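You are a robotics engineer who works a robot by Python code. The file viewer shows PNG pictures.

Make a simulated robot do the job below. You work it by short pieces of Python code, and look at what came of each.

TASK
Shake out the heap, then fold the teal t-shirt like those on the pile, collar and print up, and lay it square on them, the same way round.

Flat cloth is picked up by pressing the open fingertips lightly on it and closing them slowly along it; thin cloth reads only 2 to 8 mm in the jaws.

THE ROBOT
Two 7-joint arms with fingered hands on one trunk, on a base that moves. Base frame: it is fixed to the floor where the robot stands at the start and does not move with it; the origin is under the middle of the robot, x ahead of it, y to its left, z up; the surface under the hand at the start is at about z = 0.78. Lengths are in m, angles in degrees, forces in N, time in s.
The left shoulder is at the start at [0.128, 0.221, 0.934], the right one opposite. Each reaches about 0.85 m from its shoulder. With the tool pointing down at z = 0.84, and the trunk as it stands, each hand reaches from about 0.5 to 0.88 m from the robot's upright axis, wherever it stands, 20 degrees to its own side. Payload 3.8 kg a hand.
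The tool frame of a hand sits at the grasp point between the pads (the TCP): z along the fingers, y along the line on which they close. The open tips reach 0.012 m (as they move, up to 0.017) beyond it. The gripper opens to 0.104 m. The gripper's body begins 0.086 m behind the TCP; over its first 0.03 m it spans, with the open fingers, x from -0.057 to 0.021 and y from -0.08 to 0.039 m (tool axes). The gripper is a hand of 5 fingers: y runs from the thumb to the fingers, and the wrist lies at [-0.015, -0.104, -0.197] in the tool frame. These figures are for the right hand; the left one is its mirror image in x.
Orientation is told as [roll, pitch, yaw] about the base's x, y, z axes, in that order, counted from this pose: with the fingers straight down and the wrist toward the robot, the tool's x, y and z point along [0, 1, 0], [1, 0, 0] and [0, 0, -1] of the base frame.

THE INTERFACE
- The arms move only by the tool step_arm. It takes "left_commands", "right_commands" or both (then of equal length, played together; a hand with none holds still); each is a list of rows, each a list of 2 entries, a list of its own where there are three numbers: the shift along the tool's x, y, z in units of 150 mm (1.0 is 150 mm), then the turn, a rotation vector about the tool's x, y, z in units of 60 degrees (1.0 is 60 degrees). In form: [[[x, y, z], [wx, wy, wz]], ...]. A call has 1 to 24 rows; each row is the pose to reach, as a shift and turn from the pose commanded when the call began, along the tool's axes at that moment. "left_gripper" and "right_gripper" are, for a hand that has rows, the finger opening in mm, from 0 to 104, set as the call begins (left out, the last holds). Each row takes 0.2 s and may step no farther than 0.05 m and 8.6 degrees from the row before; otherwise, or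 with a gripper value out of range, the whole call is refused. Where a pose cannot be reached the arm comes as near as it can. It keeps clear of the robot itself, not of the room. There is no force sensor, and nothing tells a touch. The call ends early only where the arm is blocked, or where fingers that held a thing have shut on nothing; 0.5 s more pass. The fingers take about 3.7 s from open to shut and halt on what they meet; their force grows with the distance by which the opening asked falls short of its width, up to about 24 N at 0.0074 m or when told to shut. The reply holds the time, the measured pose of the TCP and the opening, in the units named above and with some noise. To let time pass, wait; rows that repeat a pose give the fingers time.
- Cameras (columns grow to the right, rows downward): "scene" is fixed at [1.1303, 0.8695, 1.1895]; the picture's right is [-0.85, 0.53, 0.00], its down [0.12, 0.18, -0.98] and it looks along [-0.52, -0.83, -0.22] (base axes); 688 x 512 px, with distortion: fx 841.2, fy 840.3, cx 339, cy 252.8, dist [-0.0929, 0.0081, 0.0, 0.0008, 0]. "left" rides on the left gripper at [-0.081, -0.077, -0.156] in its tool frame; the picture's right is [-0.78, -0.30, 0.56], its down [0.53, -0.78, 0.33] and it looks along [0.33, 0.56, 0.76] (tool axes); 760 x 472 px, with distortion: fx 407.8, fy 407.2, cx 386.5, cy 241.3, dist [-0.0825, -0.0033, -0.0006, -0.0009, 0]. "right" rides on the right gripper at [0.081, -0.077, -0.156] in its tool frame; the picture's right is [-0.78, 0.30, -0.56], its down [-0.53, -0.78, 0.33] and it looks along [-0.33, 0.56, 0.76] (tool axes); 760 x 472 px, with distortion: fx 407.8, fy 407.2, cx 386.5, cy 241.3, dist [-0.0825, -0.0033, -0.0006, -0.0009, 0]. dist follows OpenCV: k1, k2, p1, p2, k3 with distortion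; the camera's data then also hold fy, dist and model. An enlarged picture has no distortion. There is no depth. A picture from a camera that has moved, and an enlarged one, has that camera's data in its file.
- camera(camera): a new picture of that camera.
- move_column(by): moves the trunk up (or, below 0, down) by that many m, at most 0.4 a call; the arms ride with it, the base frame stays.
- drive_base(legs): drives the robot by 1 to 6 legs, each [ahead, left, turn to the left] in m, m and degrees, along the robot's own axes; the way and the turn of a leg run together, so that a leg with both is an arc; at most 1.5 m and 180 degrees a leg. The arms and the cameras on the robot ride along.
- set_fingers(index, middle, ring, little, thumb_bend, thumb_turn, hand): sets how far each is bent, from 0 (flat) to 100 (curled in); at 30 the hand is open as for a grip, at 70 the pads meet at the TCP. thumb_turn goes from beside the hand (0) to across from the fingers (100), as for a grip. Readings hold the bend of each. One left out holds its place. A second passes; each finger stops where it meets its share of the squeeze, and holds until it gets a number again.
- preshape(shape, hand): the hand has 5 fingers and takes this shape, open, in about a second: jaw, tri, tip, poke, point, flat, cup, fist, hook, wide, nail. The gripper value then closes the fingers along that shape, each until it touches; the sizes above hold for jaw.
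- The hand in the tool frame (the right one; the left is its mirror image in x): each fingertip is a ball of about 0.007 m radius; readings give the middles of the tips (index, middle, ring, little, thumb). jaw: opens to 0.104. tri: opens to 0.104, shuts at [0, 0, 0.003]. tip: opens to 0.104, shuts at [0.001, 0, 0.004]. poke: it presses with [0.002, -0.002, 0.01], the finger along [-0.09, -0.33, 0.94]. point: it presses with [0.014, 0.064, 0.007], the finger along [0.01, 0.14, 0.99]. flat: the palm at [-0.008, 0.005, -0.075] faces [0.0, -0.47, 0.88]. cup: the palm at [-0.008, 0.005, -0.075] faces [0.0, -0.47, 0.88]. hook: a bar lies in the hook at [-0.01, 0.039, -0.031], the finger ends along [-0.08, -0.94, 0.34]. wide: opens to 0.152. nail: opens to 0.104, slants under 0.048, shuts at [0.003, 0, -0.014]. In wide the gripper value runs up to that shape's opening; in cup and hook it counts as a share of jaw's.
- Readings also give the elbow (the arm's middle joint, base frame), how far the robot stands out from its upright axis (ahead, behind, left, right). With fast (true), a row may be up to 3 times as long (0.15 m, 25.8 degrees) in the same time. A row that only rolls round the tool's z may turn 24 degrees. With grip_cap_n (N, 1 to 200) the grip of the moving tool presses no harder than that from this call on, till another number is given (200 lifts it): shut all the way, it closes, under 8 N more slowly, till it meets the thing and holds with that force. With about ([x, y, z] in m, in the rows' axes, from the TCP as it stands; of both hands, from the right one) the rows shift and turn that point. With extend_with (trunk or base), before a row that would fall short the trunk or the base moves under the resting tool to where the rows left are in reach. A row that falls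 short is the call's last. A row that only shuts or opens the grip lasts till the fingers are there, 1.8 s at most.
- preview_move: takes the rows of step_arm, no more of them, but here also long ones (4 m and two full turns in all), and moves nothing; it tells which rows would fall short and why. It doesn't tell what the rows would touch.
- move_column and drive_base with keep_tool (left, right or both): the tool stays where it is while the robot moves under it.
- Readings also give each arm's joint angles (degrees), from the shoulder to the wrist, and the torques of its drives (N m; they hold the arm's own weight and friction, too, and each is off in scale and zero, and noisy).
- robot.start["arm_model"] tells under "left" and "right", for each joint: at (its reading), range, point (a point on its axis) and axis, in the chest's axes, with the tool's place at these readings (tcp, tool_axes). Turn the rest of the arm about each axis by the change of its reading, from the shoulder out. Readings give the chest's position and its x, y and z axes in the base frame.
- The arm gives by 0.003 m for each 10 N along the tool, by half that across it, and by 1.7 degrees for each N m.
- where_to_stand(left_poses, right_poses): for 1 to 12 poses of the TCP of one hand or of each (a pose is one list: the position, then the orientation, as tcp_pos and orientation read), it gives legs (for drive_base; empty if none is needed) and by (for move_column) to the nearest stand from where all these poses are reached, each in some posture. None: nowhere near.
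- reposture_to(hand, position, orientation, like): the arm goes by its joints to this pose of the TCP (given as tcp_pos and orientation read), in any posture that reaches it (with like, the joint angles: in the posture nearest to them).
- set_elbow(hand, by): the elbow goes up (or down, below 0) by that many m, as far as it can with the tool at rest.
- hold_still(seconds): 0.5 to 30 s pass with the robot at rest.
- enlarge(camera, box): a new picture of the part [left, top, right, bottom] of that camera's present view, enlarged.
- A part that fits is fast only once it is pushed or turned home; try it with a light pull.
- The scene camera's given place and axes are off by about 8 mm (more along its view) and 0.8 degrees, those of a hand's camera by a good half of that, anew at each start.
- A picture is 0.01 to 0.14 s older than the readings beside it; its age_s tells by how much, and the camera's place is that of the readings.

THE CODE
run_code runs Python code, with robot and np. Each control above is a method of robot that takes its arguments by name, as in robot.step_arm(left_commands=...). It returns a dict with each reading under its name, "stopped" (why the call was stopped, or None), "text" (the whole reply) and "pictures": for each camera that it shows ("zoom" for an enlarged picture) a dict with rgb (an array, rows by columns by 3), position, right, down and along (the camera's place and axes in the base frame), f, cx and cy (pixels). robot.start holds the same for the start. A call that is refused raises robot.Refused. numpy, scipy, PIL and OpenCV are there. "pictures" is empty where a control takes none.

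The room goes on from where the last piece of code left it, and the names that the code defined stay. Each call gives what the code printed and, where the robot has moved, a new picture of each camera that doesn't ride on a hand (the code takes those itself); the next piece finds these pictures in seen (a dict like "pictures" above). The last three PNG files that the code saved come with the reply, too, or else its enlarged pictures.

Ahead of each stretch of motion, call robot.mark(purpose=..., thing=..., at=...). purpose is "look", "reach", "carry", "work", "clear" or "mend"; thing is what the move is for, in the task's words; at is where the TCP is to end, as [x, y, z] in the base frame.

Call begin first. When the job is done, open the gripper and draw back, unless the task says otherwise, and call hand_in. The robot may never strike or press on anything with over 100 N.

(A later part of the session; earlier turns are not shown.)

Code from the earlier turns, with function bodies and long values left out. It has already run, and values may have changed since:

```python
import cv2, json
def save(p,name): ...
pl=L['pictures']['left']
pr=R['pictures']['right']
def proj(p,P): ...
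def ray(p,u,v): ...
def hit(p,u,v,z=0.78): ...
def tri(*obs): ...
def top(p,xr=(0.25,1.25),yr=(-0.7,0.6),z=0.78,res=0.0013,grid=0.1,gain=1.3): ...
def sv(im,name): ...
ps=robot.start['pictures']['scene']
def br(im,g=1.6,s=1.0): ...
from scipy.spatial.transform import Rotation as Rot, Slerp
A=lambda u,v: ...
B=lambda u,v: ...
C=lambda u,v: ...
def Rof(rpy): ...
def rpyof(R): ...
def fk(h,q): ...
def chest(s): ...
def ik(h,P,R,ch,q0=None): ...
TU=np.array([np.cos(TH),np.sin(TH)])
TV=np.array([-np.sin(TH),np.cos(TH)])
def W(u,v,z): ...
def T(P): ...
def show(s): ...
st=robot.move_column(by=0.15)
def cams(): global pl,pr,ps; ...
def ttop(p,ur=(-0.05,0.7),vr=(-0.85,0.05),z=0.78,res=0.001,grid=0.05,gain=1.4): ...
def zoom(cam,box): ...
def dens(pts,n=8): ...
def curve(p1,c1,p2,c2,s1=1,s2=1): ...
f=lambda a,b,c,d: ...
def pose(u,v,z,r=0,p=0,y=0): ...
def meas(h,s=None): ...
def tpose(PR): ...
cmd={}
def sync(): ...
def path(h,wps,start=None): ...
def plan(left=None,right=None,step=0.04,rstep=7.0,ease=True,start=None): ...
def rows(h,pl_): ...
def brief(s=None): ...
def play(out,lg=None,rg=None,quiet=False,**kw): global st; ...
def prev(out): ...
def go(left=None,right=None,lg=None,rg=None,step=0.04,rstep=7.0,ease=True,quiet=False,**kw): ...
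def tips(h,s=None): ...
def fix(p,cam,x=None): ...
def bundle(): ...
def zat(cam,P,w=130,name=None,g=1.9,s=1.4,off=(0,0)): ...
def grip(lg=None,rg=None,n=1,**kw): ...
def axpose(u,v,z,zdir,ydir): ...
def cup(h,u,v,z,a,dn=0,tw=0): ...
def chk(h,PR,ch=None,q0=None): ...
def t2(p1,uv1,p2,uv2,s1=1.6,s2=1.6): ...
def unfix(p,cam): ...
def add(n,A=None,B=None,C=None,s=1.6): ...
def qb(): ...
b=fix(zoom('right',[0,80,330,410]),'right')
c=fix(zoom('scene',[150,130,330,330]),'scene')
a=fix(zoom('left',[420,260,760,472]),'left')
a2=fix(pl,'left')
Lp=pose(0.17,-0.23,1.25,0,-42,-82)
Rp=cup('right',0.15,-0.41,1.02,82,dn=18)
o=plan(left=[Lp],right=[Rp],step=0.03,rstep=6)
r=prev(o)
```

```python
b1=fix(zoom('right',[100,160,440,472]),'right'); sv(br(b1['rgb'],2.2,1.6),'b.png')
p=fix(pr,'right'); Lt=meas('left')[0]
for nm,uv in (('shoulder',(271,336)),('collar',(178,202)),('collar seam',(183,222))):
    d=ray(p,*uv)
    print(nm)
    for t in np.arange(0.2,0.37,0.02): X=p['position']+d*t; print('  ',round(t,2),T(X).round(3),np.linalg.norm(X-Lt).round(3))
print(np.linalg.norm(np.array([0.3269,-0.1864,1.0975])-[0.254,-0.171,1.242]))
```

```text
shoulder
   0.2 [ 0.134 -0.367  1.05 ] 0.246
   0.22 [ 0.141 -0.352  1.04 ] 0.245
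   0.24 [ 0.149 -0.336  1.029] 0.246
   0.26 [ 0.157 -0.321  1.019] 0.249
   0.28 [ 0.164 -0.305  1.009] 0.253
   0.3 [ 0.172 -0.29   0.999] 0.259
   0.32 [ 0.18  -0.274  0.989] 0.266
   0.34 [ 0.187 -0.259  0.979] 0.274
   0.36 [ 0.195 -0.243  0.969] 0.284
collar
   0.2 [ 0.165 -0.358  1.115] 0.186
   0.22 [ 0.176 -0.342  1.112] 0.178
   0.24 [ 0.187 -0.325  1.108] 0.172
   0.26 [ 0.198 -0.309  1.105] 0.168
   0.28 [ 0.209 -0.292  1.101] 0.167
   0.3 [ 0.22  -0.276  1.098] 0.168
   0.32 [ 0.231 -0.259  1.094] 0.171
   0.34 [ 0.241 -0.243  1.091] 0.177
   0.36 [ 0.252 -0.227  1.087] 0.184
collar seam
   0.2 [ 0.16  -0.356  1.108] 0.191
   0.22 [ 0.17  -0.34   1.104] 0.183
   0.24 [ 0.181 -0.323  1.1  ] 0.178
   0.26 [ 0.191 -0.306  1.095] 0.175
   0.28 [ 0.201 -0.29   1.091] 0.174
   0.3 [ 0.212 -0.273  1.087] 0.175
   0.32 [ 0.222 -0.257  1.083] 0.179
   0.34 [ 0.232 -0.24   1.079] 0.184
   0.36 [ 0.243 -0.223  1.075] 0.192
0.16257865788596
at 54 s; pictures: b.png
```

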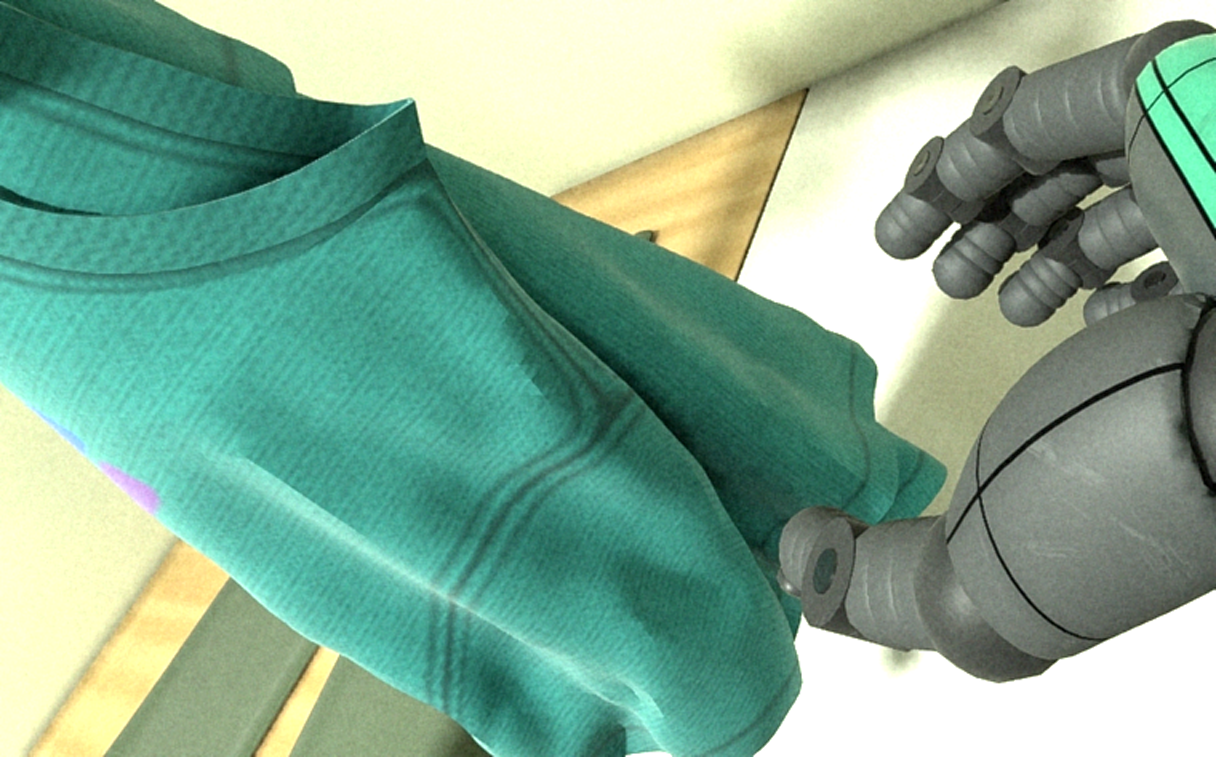

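```python
Rp=cup('right',0.162,-0.355,1.012,97,dn=15)
chk('right',Rp)
play(plan(right=[Rp],step=0.025,rstep=6))
cams(); save(pl,'l.png'); b2=fix(zoom('right',[130,160,470,472]),'right'); sv(br(b2['rgb'],2.2,1.6),'b.png')
```

```text
right [ 0.16 -0.36  1.01 75.    0.    7.  ] q [ 59  45 -50 103  94 -29  51] err 0.000 0.0 elb [-0.16 -0.77  0.99] wr [ 0.08 -0.56  1.05]
t 54.9 stopped None trunk [-0.198, 0.258] base [0.0583, 0.1127, -13.2]
  left [  0.169  -0.231   1.251  -0.    -41.7   -82.1  ] w 0.0 q [94, 32, -31, 64, 119, -84, -43] elb [-0.09  0.01  1.11]
  right [ 0.161 -0.355  1.013 75.    -0.1    6.9  ] w 0.0536 q [72, 51, -67, 103, 105, -19, 49] elb [-0.16 -0.79  1.03]
at 55 s; pictures: scene, l.png, b.png
```

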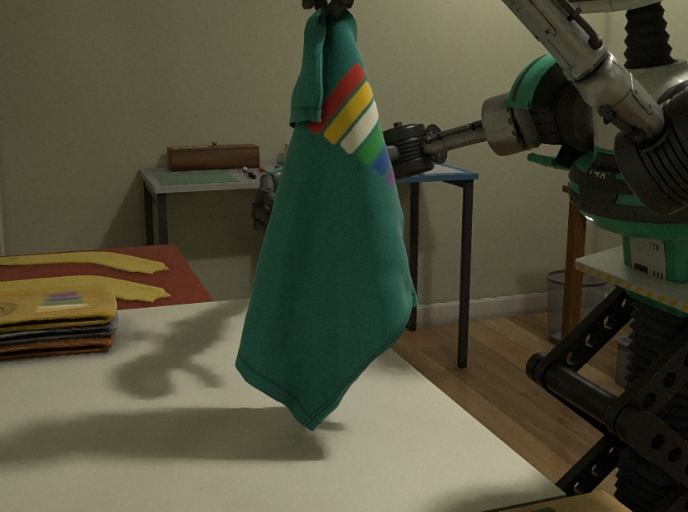

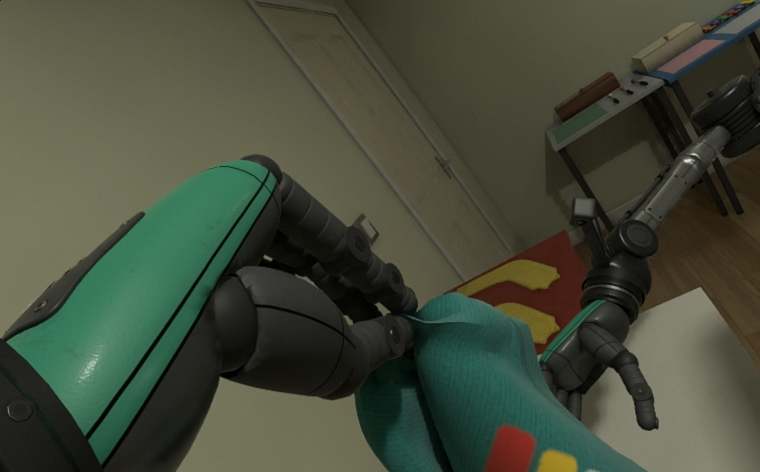

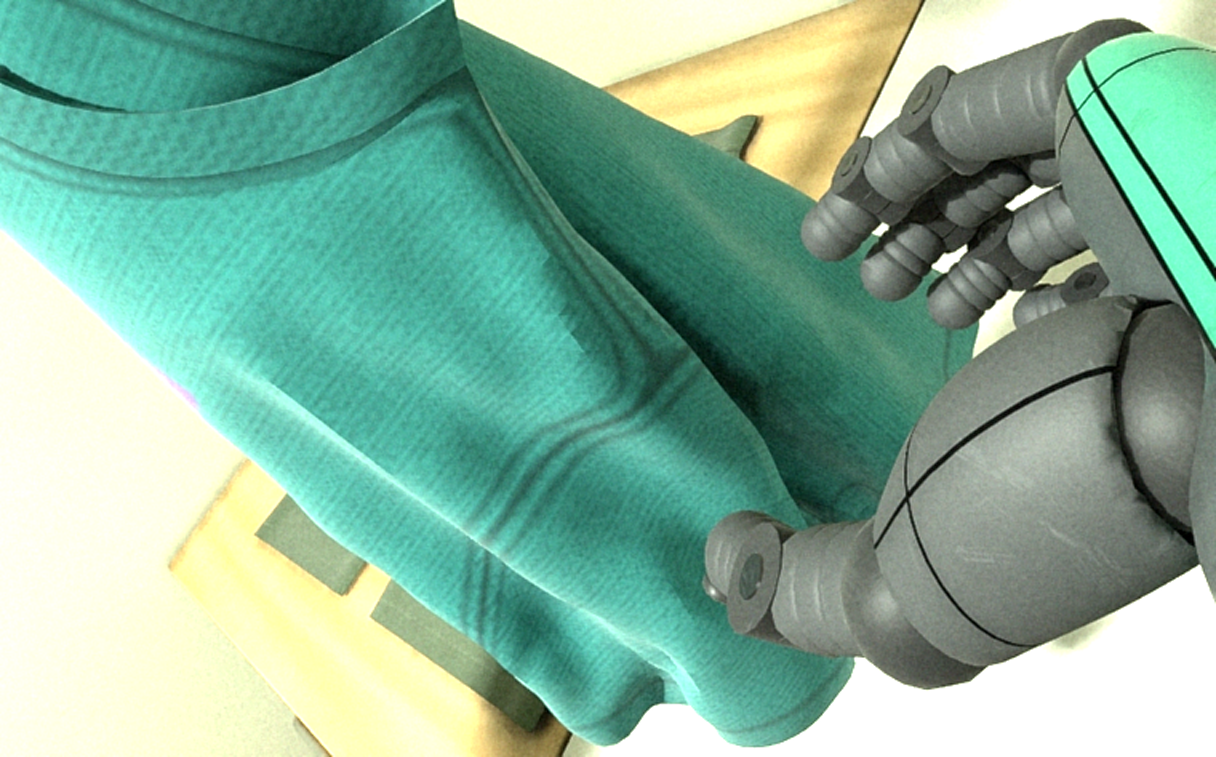

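```python
print('seam cross',t2(b1,(607,420),b2,(655,380)))
print('edge',t2(b1,(636,398),b2,(694,353)))
print('collar seam',t2(b1,(427,160),b2,(467,68)))
print('ridge',t2(b1,(450,598),b2,(487,540)))
print('seam mid',t2(b1,(520,482),b2,(560,437)))
print([T(t).round(3) for t in tips('right')])
```

```text
seam cross (array([ 0.1531, -0.3125,  1.021 ]), np.float64(0.0007))
edge (array([ 0.1657, -0.3069,  1.0115]), np.float64(0.0006))
collar seam (array([ 0.1794, -0.32  ,  1.0977]), np.float64(0.0001))
ridge (array([ 0.1098, -0.2655,  1.0145]), np.float64(0.0001))
seam mid (array([ 0.1345, -0.2952,  1.0266]), np.float64(0.0002))
[array([ 0.193, -0.346,  1.018]), array([ 0.194, -0.35 ,  1.001]), array([ 0.196, -0.357,  0.985]), array([ 0.2  , -0.373,  0.975]), array([ 0.126, -0.356,  1.013])]
at 55 s; pictures: none, as the robot has not moved
```

```python
Rp=cup('right',0.146,-0.293,1.016,108,dn=15); Rm=cup('right',0.157,-0.325,1.015,103,dn=15)
chk('right',Rp)
robot.mark(purpose='reach',thing='other shoulder of the teal t-shirt',at=Rp[0].tolist())
play(plan(right=[Rm,Rp],step=0.02,rstep=6))
cams(); b2=fix(zoom('right',[200,170,500,472]),'right'); sv(br(b2['rgb'],2.2,1.3),'a.png')
```

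```text
right [ 0.15 -0.29  1.02 75.    0.   18.  ] q [ 71  39 -63  95 113 -29  36] err 0.000 0.0 elb [-0.12 -0.74  1.01] wr [ 0.11 -0.51  1.05]
t 56.2 stopped None trunk [-0.198, 0.258] base [0.0583, 0.1127, -13.2]
  left [  0.169  -0.231   1.251  -0.    -41.7   -82.1  ] w 0.0 q [94, 32, -31, 64, 119, -84, -43] elb [-0.09  0.01  1.11]
  right [ 0.144 -0.293  1.017 75.     0.    18.   ] w 0.0536 q [71, 39, -63, 96, 111, -29, 37] elb [-0.13 -0.74  1.01]
at 57 s; pictures: scene, a.png
```

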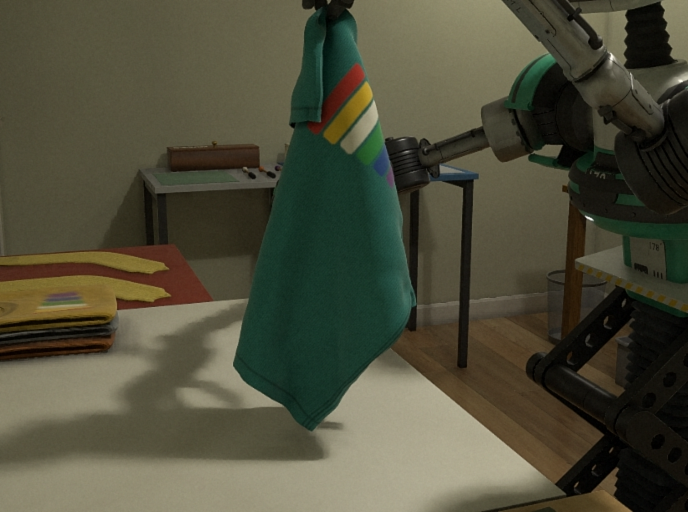

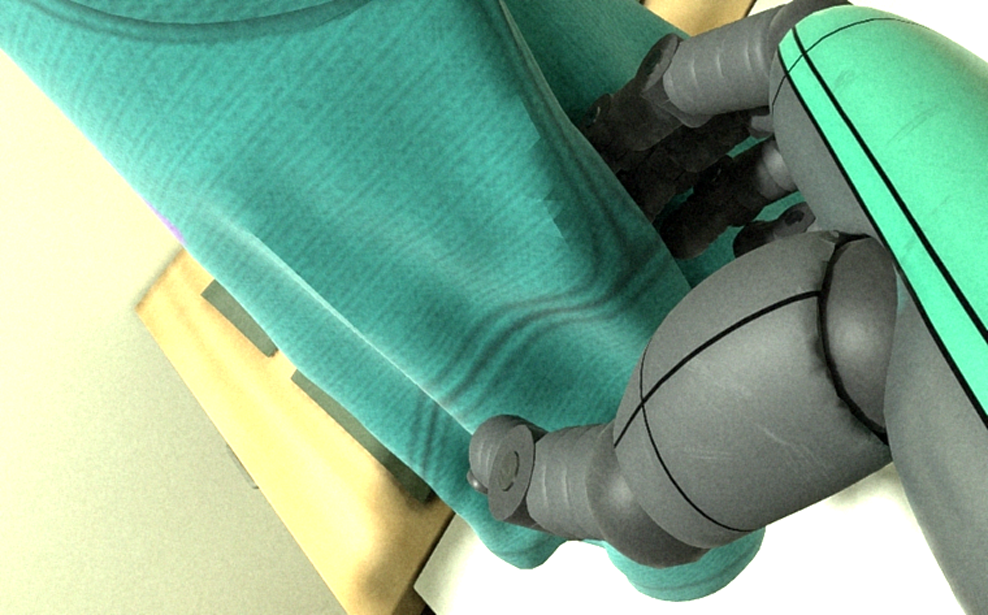

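```python
grip(rg=0,quiet=True); print(st['right_fingertips'])
Lp=pose(0.21,-0.225,1.30,-15,-35,-12); Rp=pose(0.21,-0.455,1.30,15,-35,12)
chk('left',Lp); chk('right',Rp)
def mid(h,end,P,f):
    return (P,Slerp([0,1],Rot.from_matrix([cmd[h][1],end[1]]))(f).as_matrix())
o=plan(left=[mid('left',Lp,W(0.19,-0.225,1.28),0.5),Lp],right=[mid('right',Rp,W(0.175,-0.405,1.16),0.5),Rp],step=0.035,rstep=7)
print([round(float(np.linalg.norm(a[0]-b[0])),3) for a,b in zip(o['left'],o['right'])]); r=prev(o)
if 'every row' in r['text']:
    robot.mark(purpose='work',thing='shake out the teal t-shirt',at=Rp[0].tolist())
    play(o)
    cams(); save(pr,'r.png'); save(pl,'l.png'); sv(br(zoom('scene',[100,0,500,400])['rgb'],1.9,1.5),'c.png')
```

```text
[[0.007, 0.0034, 0.0047], [-0.0132, 0.0018, 0.0051], [-0.028, 0.0, 0.0], [-0.0428, 0.0019, -0.0117], [-0.0009, -0.0061, 0.0037]]
left [  0.21  -0.23   1.3  -15.   -35.   -12.  ] q [ 97  35 -34  92  59 -75  30] err 0.000 0.0 elb [-0.1   0.02  1.13] wr [ 0.04 -0.12  1.39]
right [  0.21  -0.46   1.3   15.   -35.    12.  ] q [115  43 -61  93  69 -62  42] err 0.000 0.0 elb [-0.13 -0.76  1.19] wr [ 0.04 -0.56  1.39]
[0.237, 0.227, 0.221, 0.218, 0.217, 0.217, 0.219, 0.221, 0.225, 0.228, 0.23]
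every row is in reach
left fingertips at the last pose, as now bent (base frame): [[0.684, 0.092, 1.302], [0.694, 0.107, 1.297], [0.7, 0.122, 1.295], [0.705, 0.14, 1.303], [0.679, 0.102, 1.294]]
right fingertips at the last pose, as now bent (base frame): [[0.636, -0.113, 1.302], [0.637, -0.133, 1.296], [0.634, -0.149, 1.296], [0.631, -0.166, 1.303], [0.629, -0.122, 1.295]]
t 63.1 stopped None trunk [-0.198, 0.258] base [0.0583, 0.1127, -13.2]
  left [  0.209  -0.226   1.302 -15.1   -35.3   -11.9  ] w 0.0 q [106, 44, -50, 93, 68, -66, 35] elb [-0.13  0.05  1.16]
  right [  0.208  -0.454   1.301  15.    -34.7    12.1  ] w 0.0 q [118, 44, -66, 93, 72, -60, 43] elb [-0.13 -0.76  1.2 ]
at 64 s; pictures: scene, r.png, l.png, c.png
```

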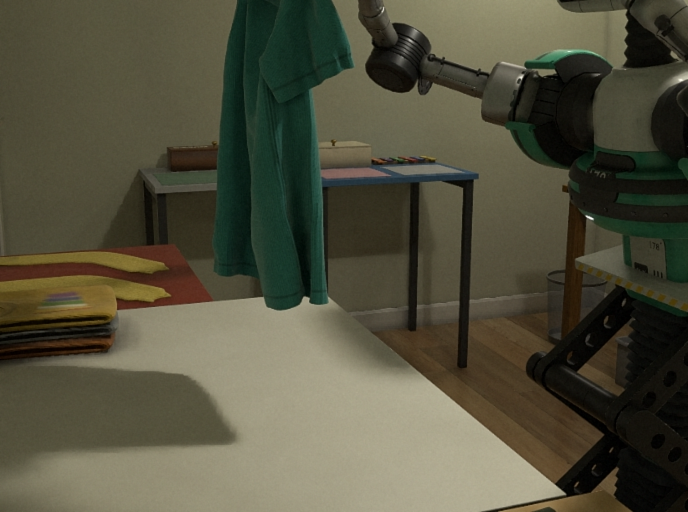

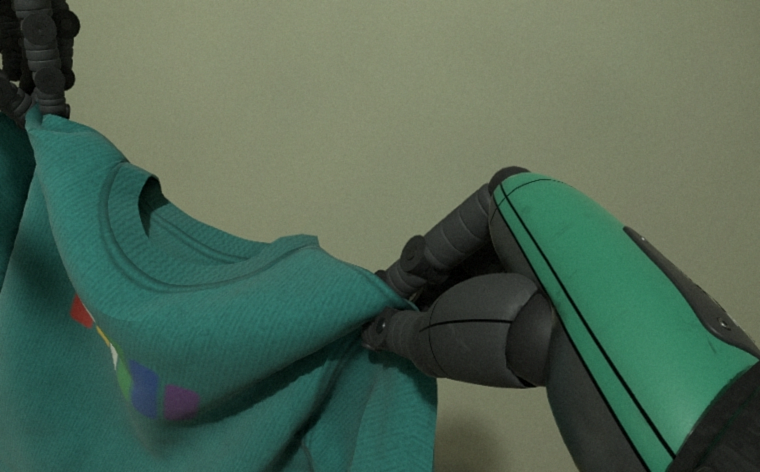

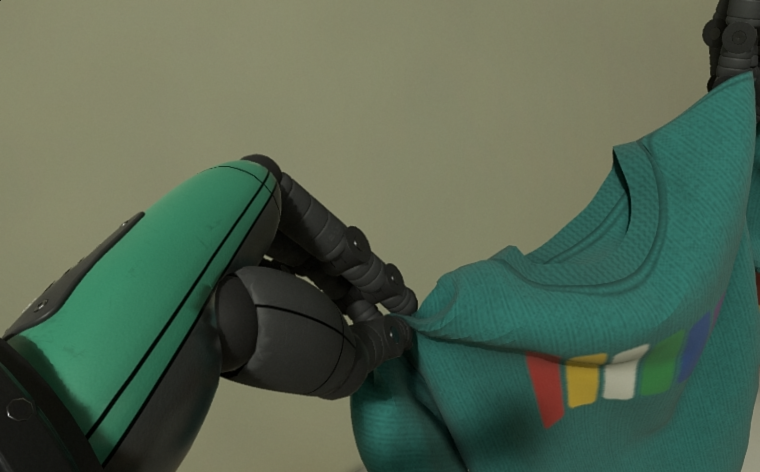

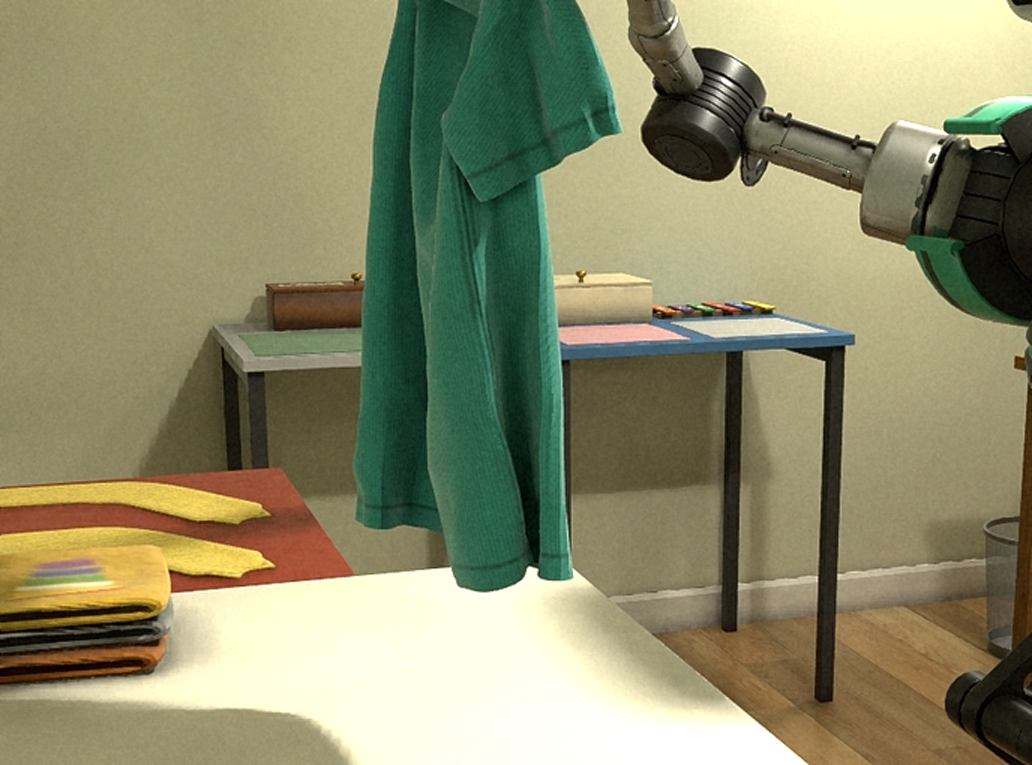

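```python
A_,B_=fix(pl,'left'),fix(pr,'right')
for n,l,r_ in (('collar wl',(614,147),(316,237)),('collar wr',(513,246),(155,177)),('red bottom',(548,428),(80,322))):
    print(n,t2(A_,l,B_,r_,1,1))
S=fix(ps,'scene')
def hitv(p,u,v,vv):
    d=ray(p,u,v); P=T(p['position']); D=np.r_[d[:2]@TU,d[:2]@TV,d[2]]; return P+D*(vv-P[1])/D[1]
print('robot',T(np.r_[st['robot x, y, heading'][:2],0]))
for vv in (-0.26,-0.36,-0.46): print(vv,'knee',hitv(S,528,367,vv),'plate',hitv(S,577,262,vv),'belly',hitv(S,572,190,vv))
s0=fix(robot.start['pictures']['scene'],'scene')
for y in (0.1,0,-0.1):
    for n,uv in (('knee',(490,415)),('plate',(532,345)),('head',(464,125))):
        d=ray(s0,*uv); print(y,n,(s0['position']+d*(y-s0['position'][1])/d[1]).round(3),end=' ')
    print()
print(st['stands out'])
```

```text
collar wl (array([ 0.246 , -0.3977,  1.3019]), np.float64(0.0019))
collar wr (array([ 0.2254, -0.3044,  1.2916]), np.float64(0.0035))
red bottom (array([ 0.2155, -0.2798,  1.17  ]), np.float64(0.0046))
robot [-0.4031 -0.3612  0.    ]
-0.26 knee [-0.1082 -0.26    0.8126] plate [-0.1729 -0.26    0.9495] belly [-0.1581 -0.26    1.0447]
-0.36 knee [-0.1716 -0.36    0.7703] plate [-0.2436 -0.36    0.9224] belly [-0.2272 -0.36    1.0281]
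-0.46 knee [-0.2351 -0.46    0.728 ] plate [-0.3142 -0.46    0.8952] belly [-0.2962 -0.46    1.0115]
0.1 knee [0.392 0.1   0.735] 0.1 plate [0.32  0.1   0.822] 0.1 head [0.458 0.1   1.127] 
0 knee [0.297 0.    0.677] 0 plate [0.216 0.    0.775] 0 head [0.372 0.    1.119] 
-0.1 knee [ 0.202 -0.1    0.618] -0.1 plate [ 0.112 -0.1    0.727] -0.1 head [ 0.285 -0.1    1.11 ] 
[0.64, 0.36, 0.49, 0.48]
at 64 s; pictures: none, as the robot has not moved
```

```python
def pair(u,z,p=-35,sep=0.255,vc=-0.335,r=15,y=12):
    return pose(u,vc+sep/2,z,-r,p,-y),pose(u,vc-sep/2,z,r,p,y)
up=pair(0.235,1.375,-50); dn=pair(0.185,1.27,-32); md=pair(0.21,1.31,-40)
seq=[pair(0.21,1.31,-38,0.245),pair(0.215,1.325,-42),up,up,dn,dn,up,up,dn,dn,up,up,dn,dn,pair(0.195,1.285,-35),pair(0.2,1.29,-37)]
o={'left':[s[0] for s in seq],'right':[s[1] for s in seq]}
r=prev(o)
if 'every row' in r['text']:
    robot.mark(purpose='work',thing='shake out the teal t-shirt',at=seq[-1][1][0].tolist())
    play(o,fast=True); print(st['left_fingertips'],st['right_fingertips'])
    cams(); save(pr,'r.png'); save(pl,'l.png'); sv(br(zoom('scene',[100,0,500,400])['rgb'],1.9,1.5),'c.png')
```

```text
every row is in reach
left fingertips at the last pose, as now bent (base frame): [[0.679, 0.111, 1.292], [0.688, 0.126, 1.288], [0.694, 0.141, 1.286], [0.699, 0.159, 1.294], [0.674, 0.122, 1.284]]
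right fingertips at the last pose, as now bent (base frame): [[0.625, -0.118, 1.293], [0.625, -0.138, 1.286], [0.623, -0.154, 1.286], [0.619, -0.171, 1.293], [0.619, -0.127, 1.287]]
t 69.6 stopped None trunk [-0.198, 0.258] base [0.0583, 0.1127, -13.2]
  left [  0.199  -0.208   1.292 -14.7   -36.9   -12.1  ] w 0.0 q [103, 48, -48, 98, 68, -64, 35] elb [-0.14  0.07  1.15]
  right [  0.198  -0.462   1.292  14.6   -36.9    12.3  ] w 0.0 q [117, 49, -67, 98, 70, -58, 46] elb [-0.15 -0.78  1.19]
[[-0.0069, 0.0038, 0.0043], [0.0111, 0.0015, 0.0043], [0.0276, 0.0004, 0.0011], [0.0428, 0.0025, -0.0125], [0.0007, -0.0091, 0.0022]] [[0.0087, 0.0046, 0.0049], [-0.0132, 0.0018, 0.0051], [-0.0283, -0.001, -0.0005], [-0.0416, 0.0022, -0.0119], [-0.0007, -0.0032, 0.0043]]
at 71 s; pictures: scene, r.png, l.png, c.png
```

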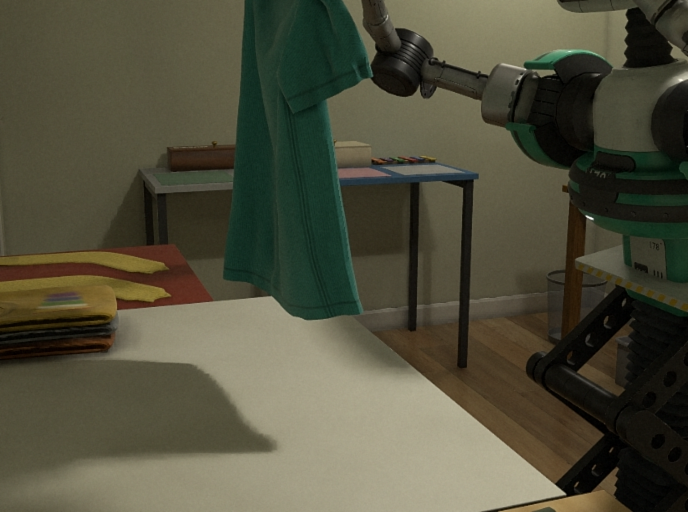

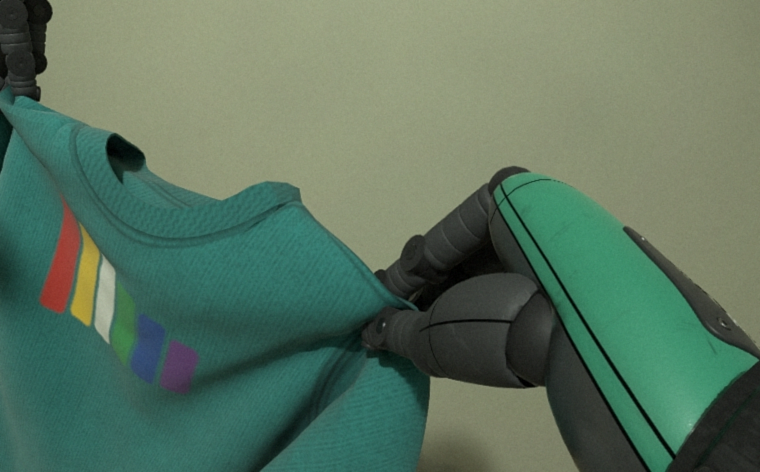

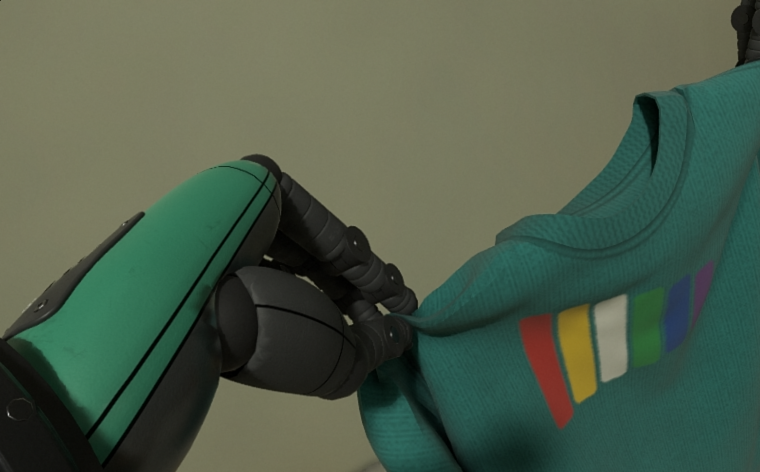

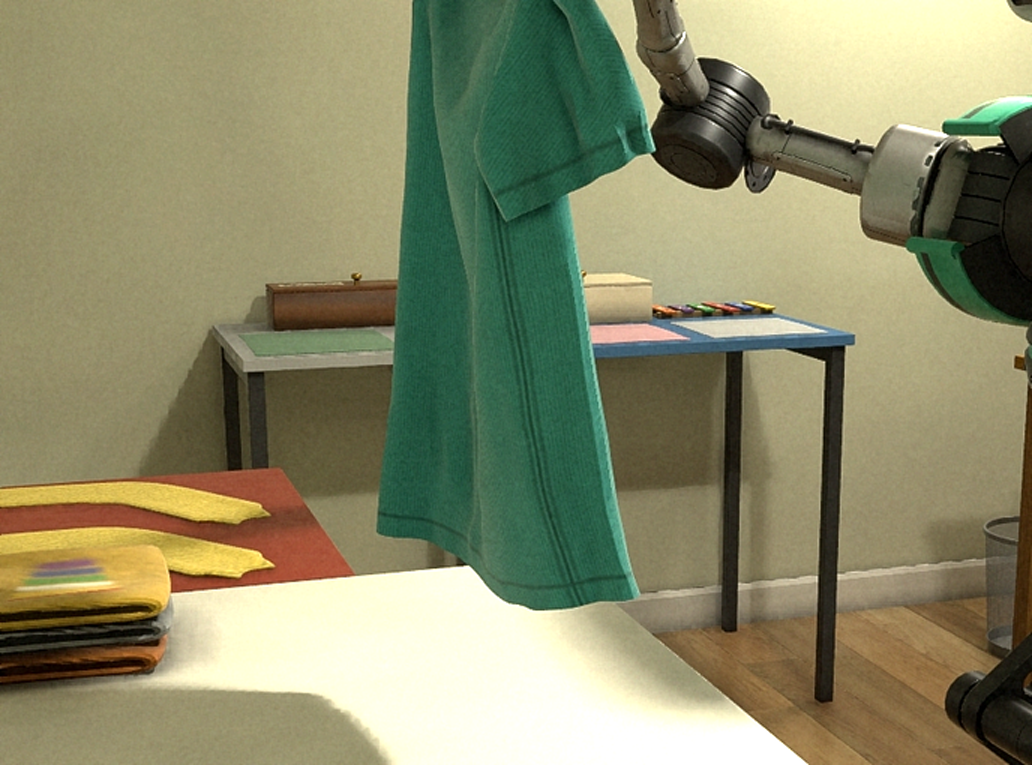

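```python
def simchain(rowsuz,drag=1.0,mu=0.35,Lc=0.39,n=20,T_=4.0,lag=(0.1,0.085)):
    dt=0.002; l=Lc/n; p0=np.array(rowsuz[0],float)
    X=np.stack([np.full(n+1,p0[0]),p0[1]-l*np.arange(n+1)],1); V=np.zeros_like(X)
    tt=np.arange(len(rowsuz))*0.2; R_=np.array(rowsuz); f1=p0.copy(); f2=p0.copy(); log=[]
    for k in range(int(T_/dt)):
        t=k*dt; aim=np.array([np.interp(t-lag[0],tt,R_[:,0]),np.interp(t-lag[0],tt,R_[:,1])])
        f1+=(aim-f1)*dt/lag[1]; f2+=(f1-f2)*dt/lag[1]
        tg=np.gradient(X,axis=0); tg/=np.linalg.norm(tg,axis=1)[:,None]; nn=tg[:,::-1]*[1,-1]; vn=(V*nn).sum(1)
        V+=dt*(np.array([0,-9.81])-drag*(np.abs(vn)*vn)[:,None]*nn-0.6*V)
        Y=X+V*dt; Y[0]=f2; pen=np.zeros(n+1)
        for it in range(14):
            for s in (0,1):
                i=np.arange(s,n,2); d=Y[i+1]-Y[i]; dn_=np.linalg.norm(d,axis=1)[:,None]; c_=d*(1-l/dn_)*0.5
                Y[i]+=c_; Y[i+1]-=c_; Y[0]=f2
            m=Y[:,1]<0.783; pen[m]+=0.783-Y[m,1]; Y[m,1]=0.783
        b_=(Y[:-2]+Y[2:]-2*Y[1:-1])*0.004; Y[1:-1]+=b_; Y[:-2]-=b_/2; Y[2:]-=b_/2; Y[0]=f2
        dx=Y[:,0]-X[:,0]; Y[:,0]-=np.sign(dx)*np.minimum(np.abs(dx),mu*pen)
        Y[:,0]=np.minimum(Y[:,0],0.655)
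        V=(Y-X)/dt; X=Y
        if k%50==0: log.append(X.copy())
    return log
def drawlog(logs,name):
    ims=[]
    for log in logs:
        im=np.full((420,480,3),255,np.uint8)
        for j,X in enumerate(log):
            pts=np.stack([(X[:,0]+0.05)*640,(1.4-X[:,1])*640],1).astype(np.int32); col=(int(255*j/len(log)),0,int(255*(1-j/len(log))))
            cv2.polylines(im,[pts],False,col,1)
        ims.append(im)
    sv(np.hstack(ims),name)
traj=[(0.275,1.29),(0.33,1.28),(0.41,1.26),(0.46,1.225),(0.44,1.15),(0.385,1.06),(0.325,0.985),(0.265,0.925),(0.205,0.88),(0.15,0.845),(0.105,0.825),(0.075,0.812),(0.06,0.806)]
logs=[simchain(traj,d,T_=3.2) for d in (0.0,2.0,6.0)]
drawlog(logs,'a.png'); print([lg[-1][-1] for lg in logs],[max(X[-1,0] for X in lg) for lg in logs])
```

```text
[array([0.4456, 0.783 ]), array([0.4066, 0.783 ]), array([0.3287, 0.783 ])] [np.float64(0.5819627374234879), np.float64(0.5282711072587912), np.float64(0.47574207873482244)]
at 71 s; pictures: a.png
```

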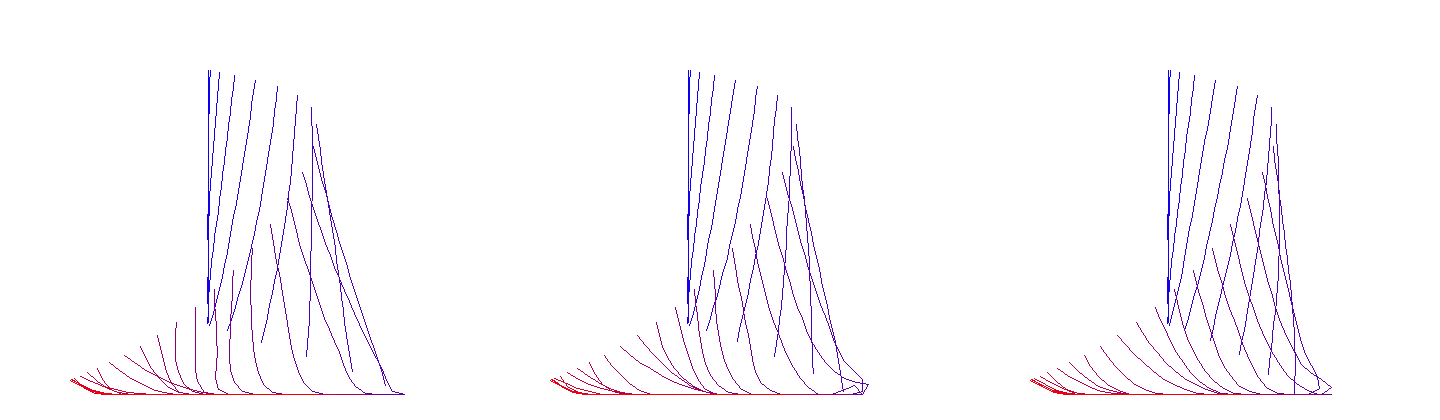

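```python
traj=[(0.275,1.29),(0.32,1.285),(0.39,1.27),(0.46,1.255),(0.485,1.24),(0.455,1.205),(0.39,1.13),(0.325,1.045),(0.265,0.975),(0.205,0.915),(0.15,0.87),(0.105,0.838),(0.075,0.818),(0.06,0.808)]
logs=[simchain(traj,d,T_=3.3) for d in (0.0,2.0,6.0)]
drawlog(logs,'a.png'); print([lg[-1][-1] for lg in logs],[max(X[-1,0] for X in lg) for lg in logs])
```

```text
[array([0.4274, 0.783 ]), array([0.445, 0.783]), array([0.4449, 0.783 ])] [np.float64(0.5870601259583055), np.float64(0.5643145360304286), np.float64(0.5405335812708585)]
at 71 s; pictures: a.png
```

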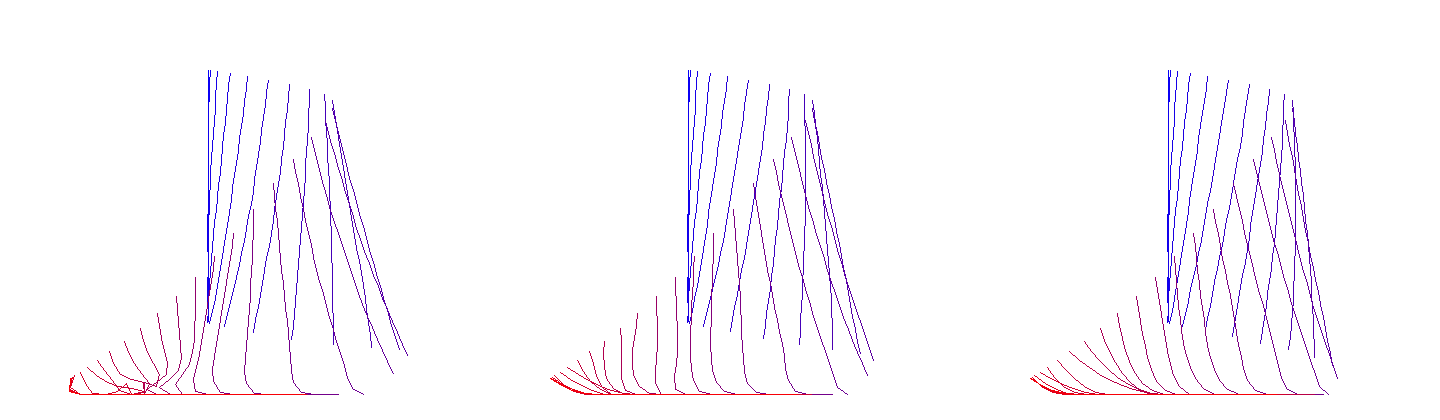

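```python
traj=[(0.27,1.29),(0.315,1.285),(0.385,1.27),(0.455,1.255),(0.48,1.24),(0.455,1.20),(0.405,1.135),(0.355,1.08),(0.305,1.035),(0.258,0.992),(0.214,0.952),(0.174,0.915),(0.138,0.882),(0.108,0.855),(0.084,0.833),(0.068,0.818),(0.06,0.81)]
logs=[simchain(traj,d,T_=3.9) for d in (0.0,2.0,6.0)]
drawlog(logs,'a.png'); print([lg[-1][-1] for lg in logs],[max(X[-1,0] for X in lg) for lg in logs])
robot.mark(purpose='work',thing='lay the teal t-shirt flat, print down',at=W(0.06,-0.45,0.81).tolist())
st=robot.drive_base(legs=[[0.07,0.025,-0.3]]); sync(); brief(); print(T(np.r_[st['robot x, y, heading'][:2],0]))
vc0=(tpose(cmd['left'])[1]+tpose(cmd['right'])[1])/2
pit=np.interp(np.arange(len(traj)),[0,4,9,16],[-37,-55,-38,-15]); yaw=np.interp(np.arange(len(traj)),[0,4,12,16],[12,14,28,28]); rol=np.interp(np.arange(len(traj)),[0,4,12,16],[15,10,2,2])
vcs=np.interp(np.arange(len(traj)),[0,3],[vc0,-0.32])
seq=[pair(u,z,p_,0.257,vc,r_,y_) for (u,z),p_,y_,r_,vc in zip(traj,pit,yaw,rol,vcs)][1:]
o={'left':[s[0] for s in seq],'right':[s[1] for s in seq]}
r=prev(o)
```

```text
[array([0.4241, 0.783 ]), array([0.4442, 0.783 ]), array([0.4442, 0.783 ])] [np.float64(0.5826004005717927), np.float64(0.5595560821350467), np.float64(0.535440465334168)]
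t 72.5 stopped None trunk [-0.199, 0.258] base [0.1254, 0.1248, -13.3]
  left [  0.268  -0.184   1.29  -14.8   -36.8   -12.2  ] w 0.0 q [103, 48, -48, 98, 68, -64, 35] elb [-0.07  0.09  1.15]
  right [  0.267  -0.438   1.29   14.6   -36.8    12.1  ] w 0.0 q [117, 49, -67, 98, 70, -58, 46] elb [-0.08 -0.76  1.19]
[-0.3407 -0.3337  0.    ]
every row is in reach
left fingertips at the last pose, as now bent (base frame): [[0.545, 0.161, 0.808], [0.556, 0.175, 0.807], [0.565, 0.189, 0.809], [0.575, 0.202, 0.822], [0.542, 0.175, 0.806]]
right fingertips at the last pose, as now bent (base frame): [[0.49, -0.072, 0.808], [0.493, -0.093, 0.806], [0.493, -0.108, 0.81], [0.496, -0.122, 0.822], [0.485, -0.082, 0.806]]
at 73 s; pictures: scene, a.png
```

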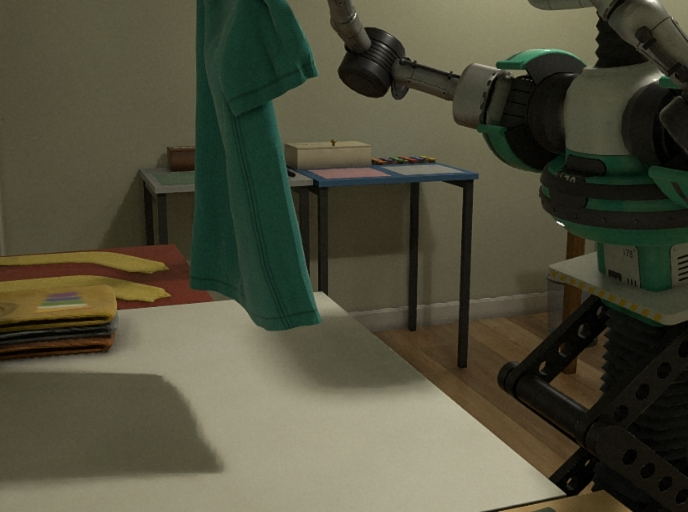

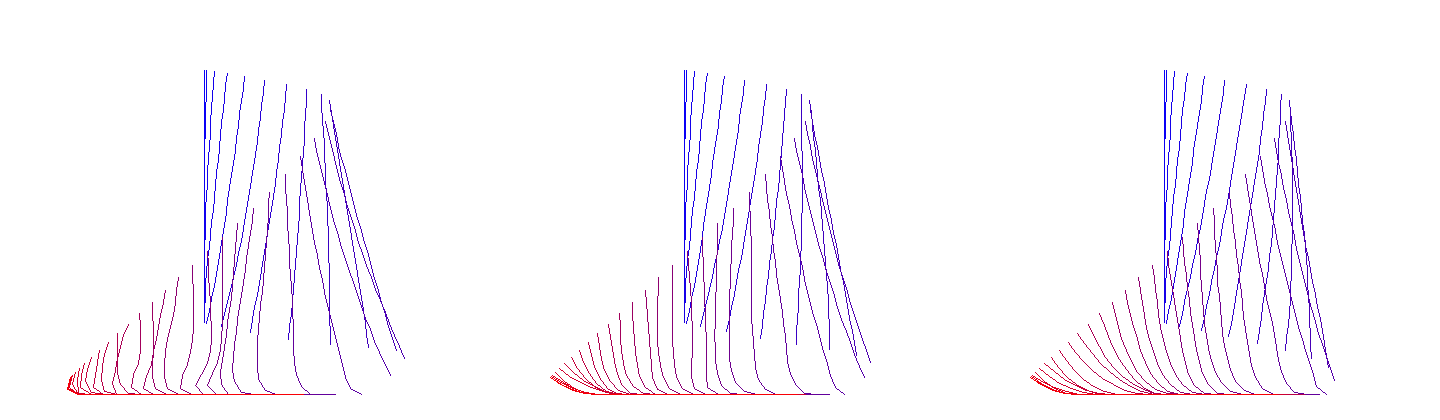

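```python
o1={h:o[h][:13] for h in o}
play(o1,fast=True)
cams(); save(pr,'r.png'); save(pl,'l.png'); sv(br(zoom('scene',[60,230,500,512])['rgb'],1.7,1.5),'c.png')
```

```text
t 78.2 stopped None trunk [-0.199, 0.258] base [0.1253, 0.1248, -13.3]
  left [  0.106  -0.192   0.856  -1.9   -25.1   -28.   ] w 0.0 q [30, 79, -47, 139, 13, -33, 61] elb [-0.24  0.17  1.05]
  right [  0.106  -0.449   0.856   1.9   -25.2    27.8  ] w 0.0 q [53, 76, -70, 140, 7, -38, 68] elb [-0.2  -0.83  1.05]
at 79 s; pictures: scene, r.png, l.png, c.png
```

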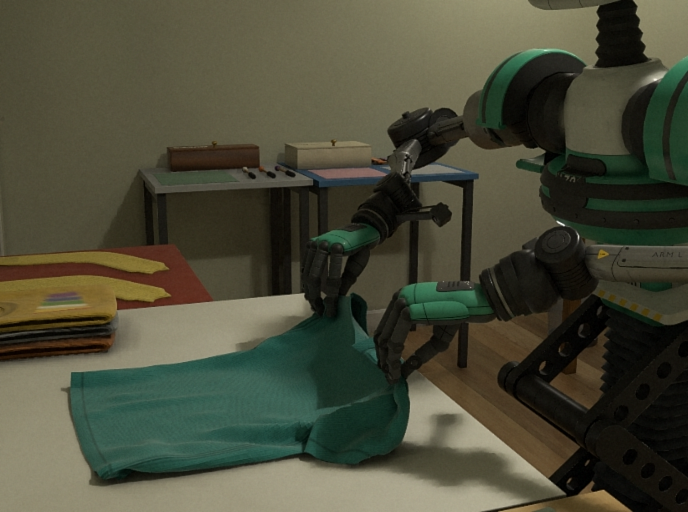

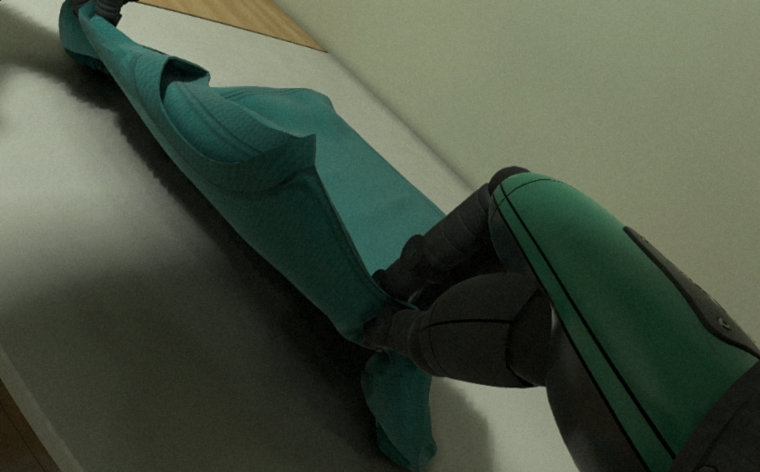

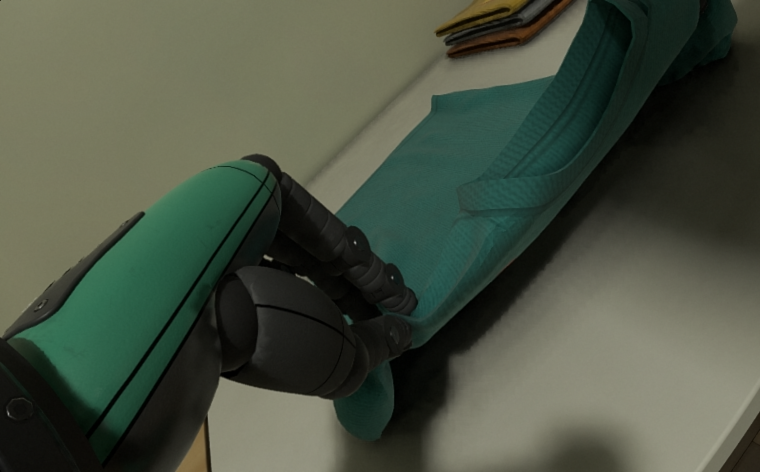

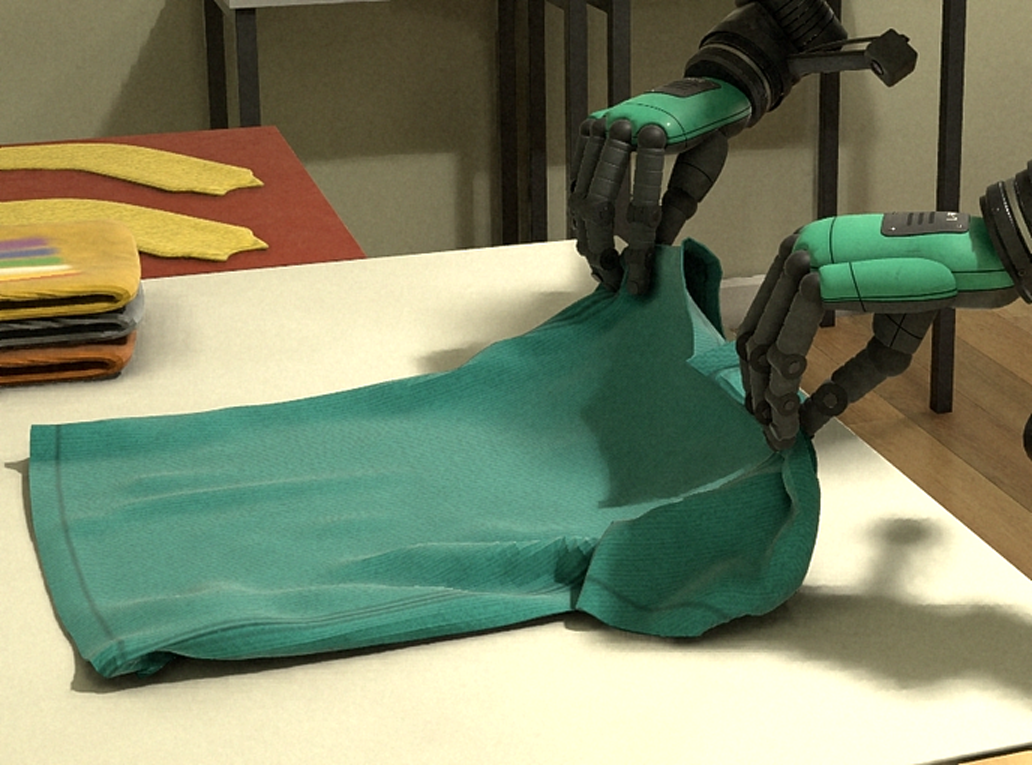

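```python
e1=pair(0.078,0.826,-16,0.259,-0.32,2,24); e2=pair(0.058,0.805,-8,0.26,-0.32,2,20)
o=plan(left=[e1[0],e2[0]],right=[e1[1],e2[1]],step=0.02); r=prev(o)
if 'every row' in r['text']:
    play(o)
    robot.mark(purpose='clear',thing='teal t-shirt',at=W(0.1,-0.5,1.0).tolist())
    grip(lg=72,rg=72,quiet=True)
    cams(); save(pr,'r.png'); save(pl,'l.png'); sv(br(zoom('scene',[240,260,500,500])['rgb'],1.7,1.5),'c.png')
```

```text
every row is in reach
left fingertips at the last pose, as now bent (base frame): [[0.544, 0.163, 0.803], [0.554, 0.179, 0.802], [0.56, 0.193, 0.804], [0.57, 0.207, 0.817], [0.54, 0.176, 0.802]]
right fingertips at the last pose, as now bent (base frame): [[0.489, -0.073, 0.802], [0.488, -0.094, 0.801], [0.487, -0.11, 0.805], [0.489, -0.124, 0.817], [0.482, -0.083, 0.801]]
t 80.0 stopped None trunk [-0.199, 0.258] base [0.1253, 0.1248, -13.3]
  left [  0.056  -0.191   0.806  -1.8    -7.7   -20.1  ] w 0.0 q [32, 72, -52, 142, 22, -56, 56] elb [-0.22  0.16  1.02]
  right [ 0.056 -0.451  0.806  1.8   -7.9   19.9  ] w 0.0 q [53, 69, -73, 142, 19, -60, 65] elb [-0.18 -0.82  1.03]
at 81 s; pictures: scene, r.png, l.png, c.png
```

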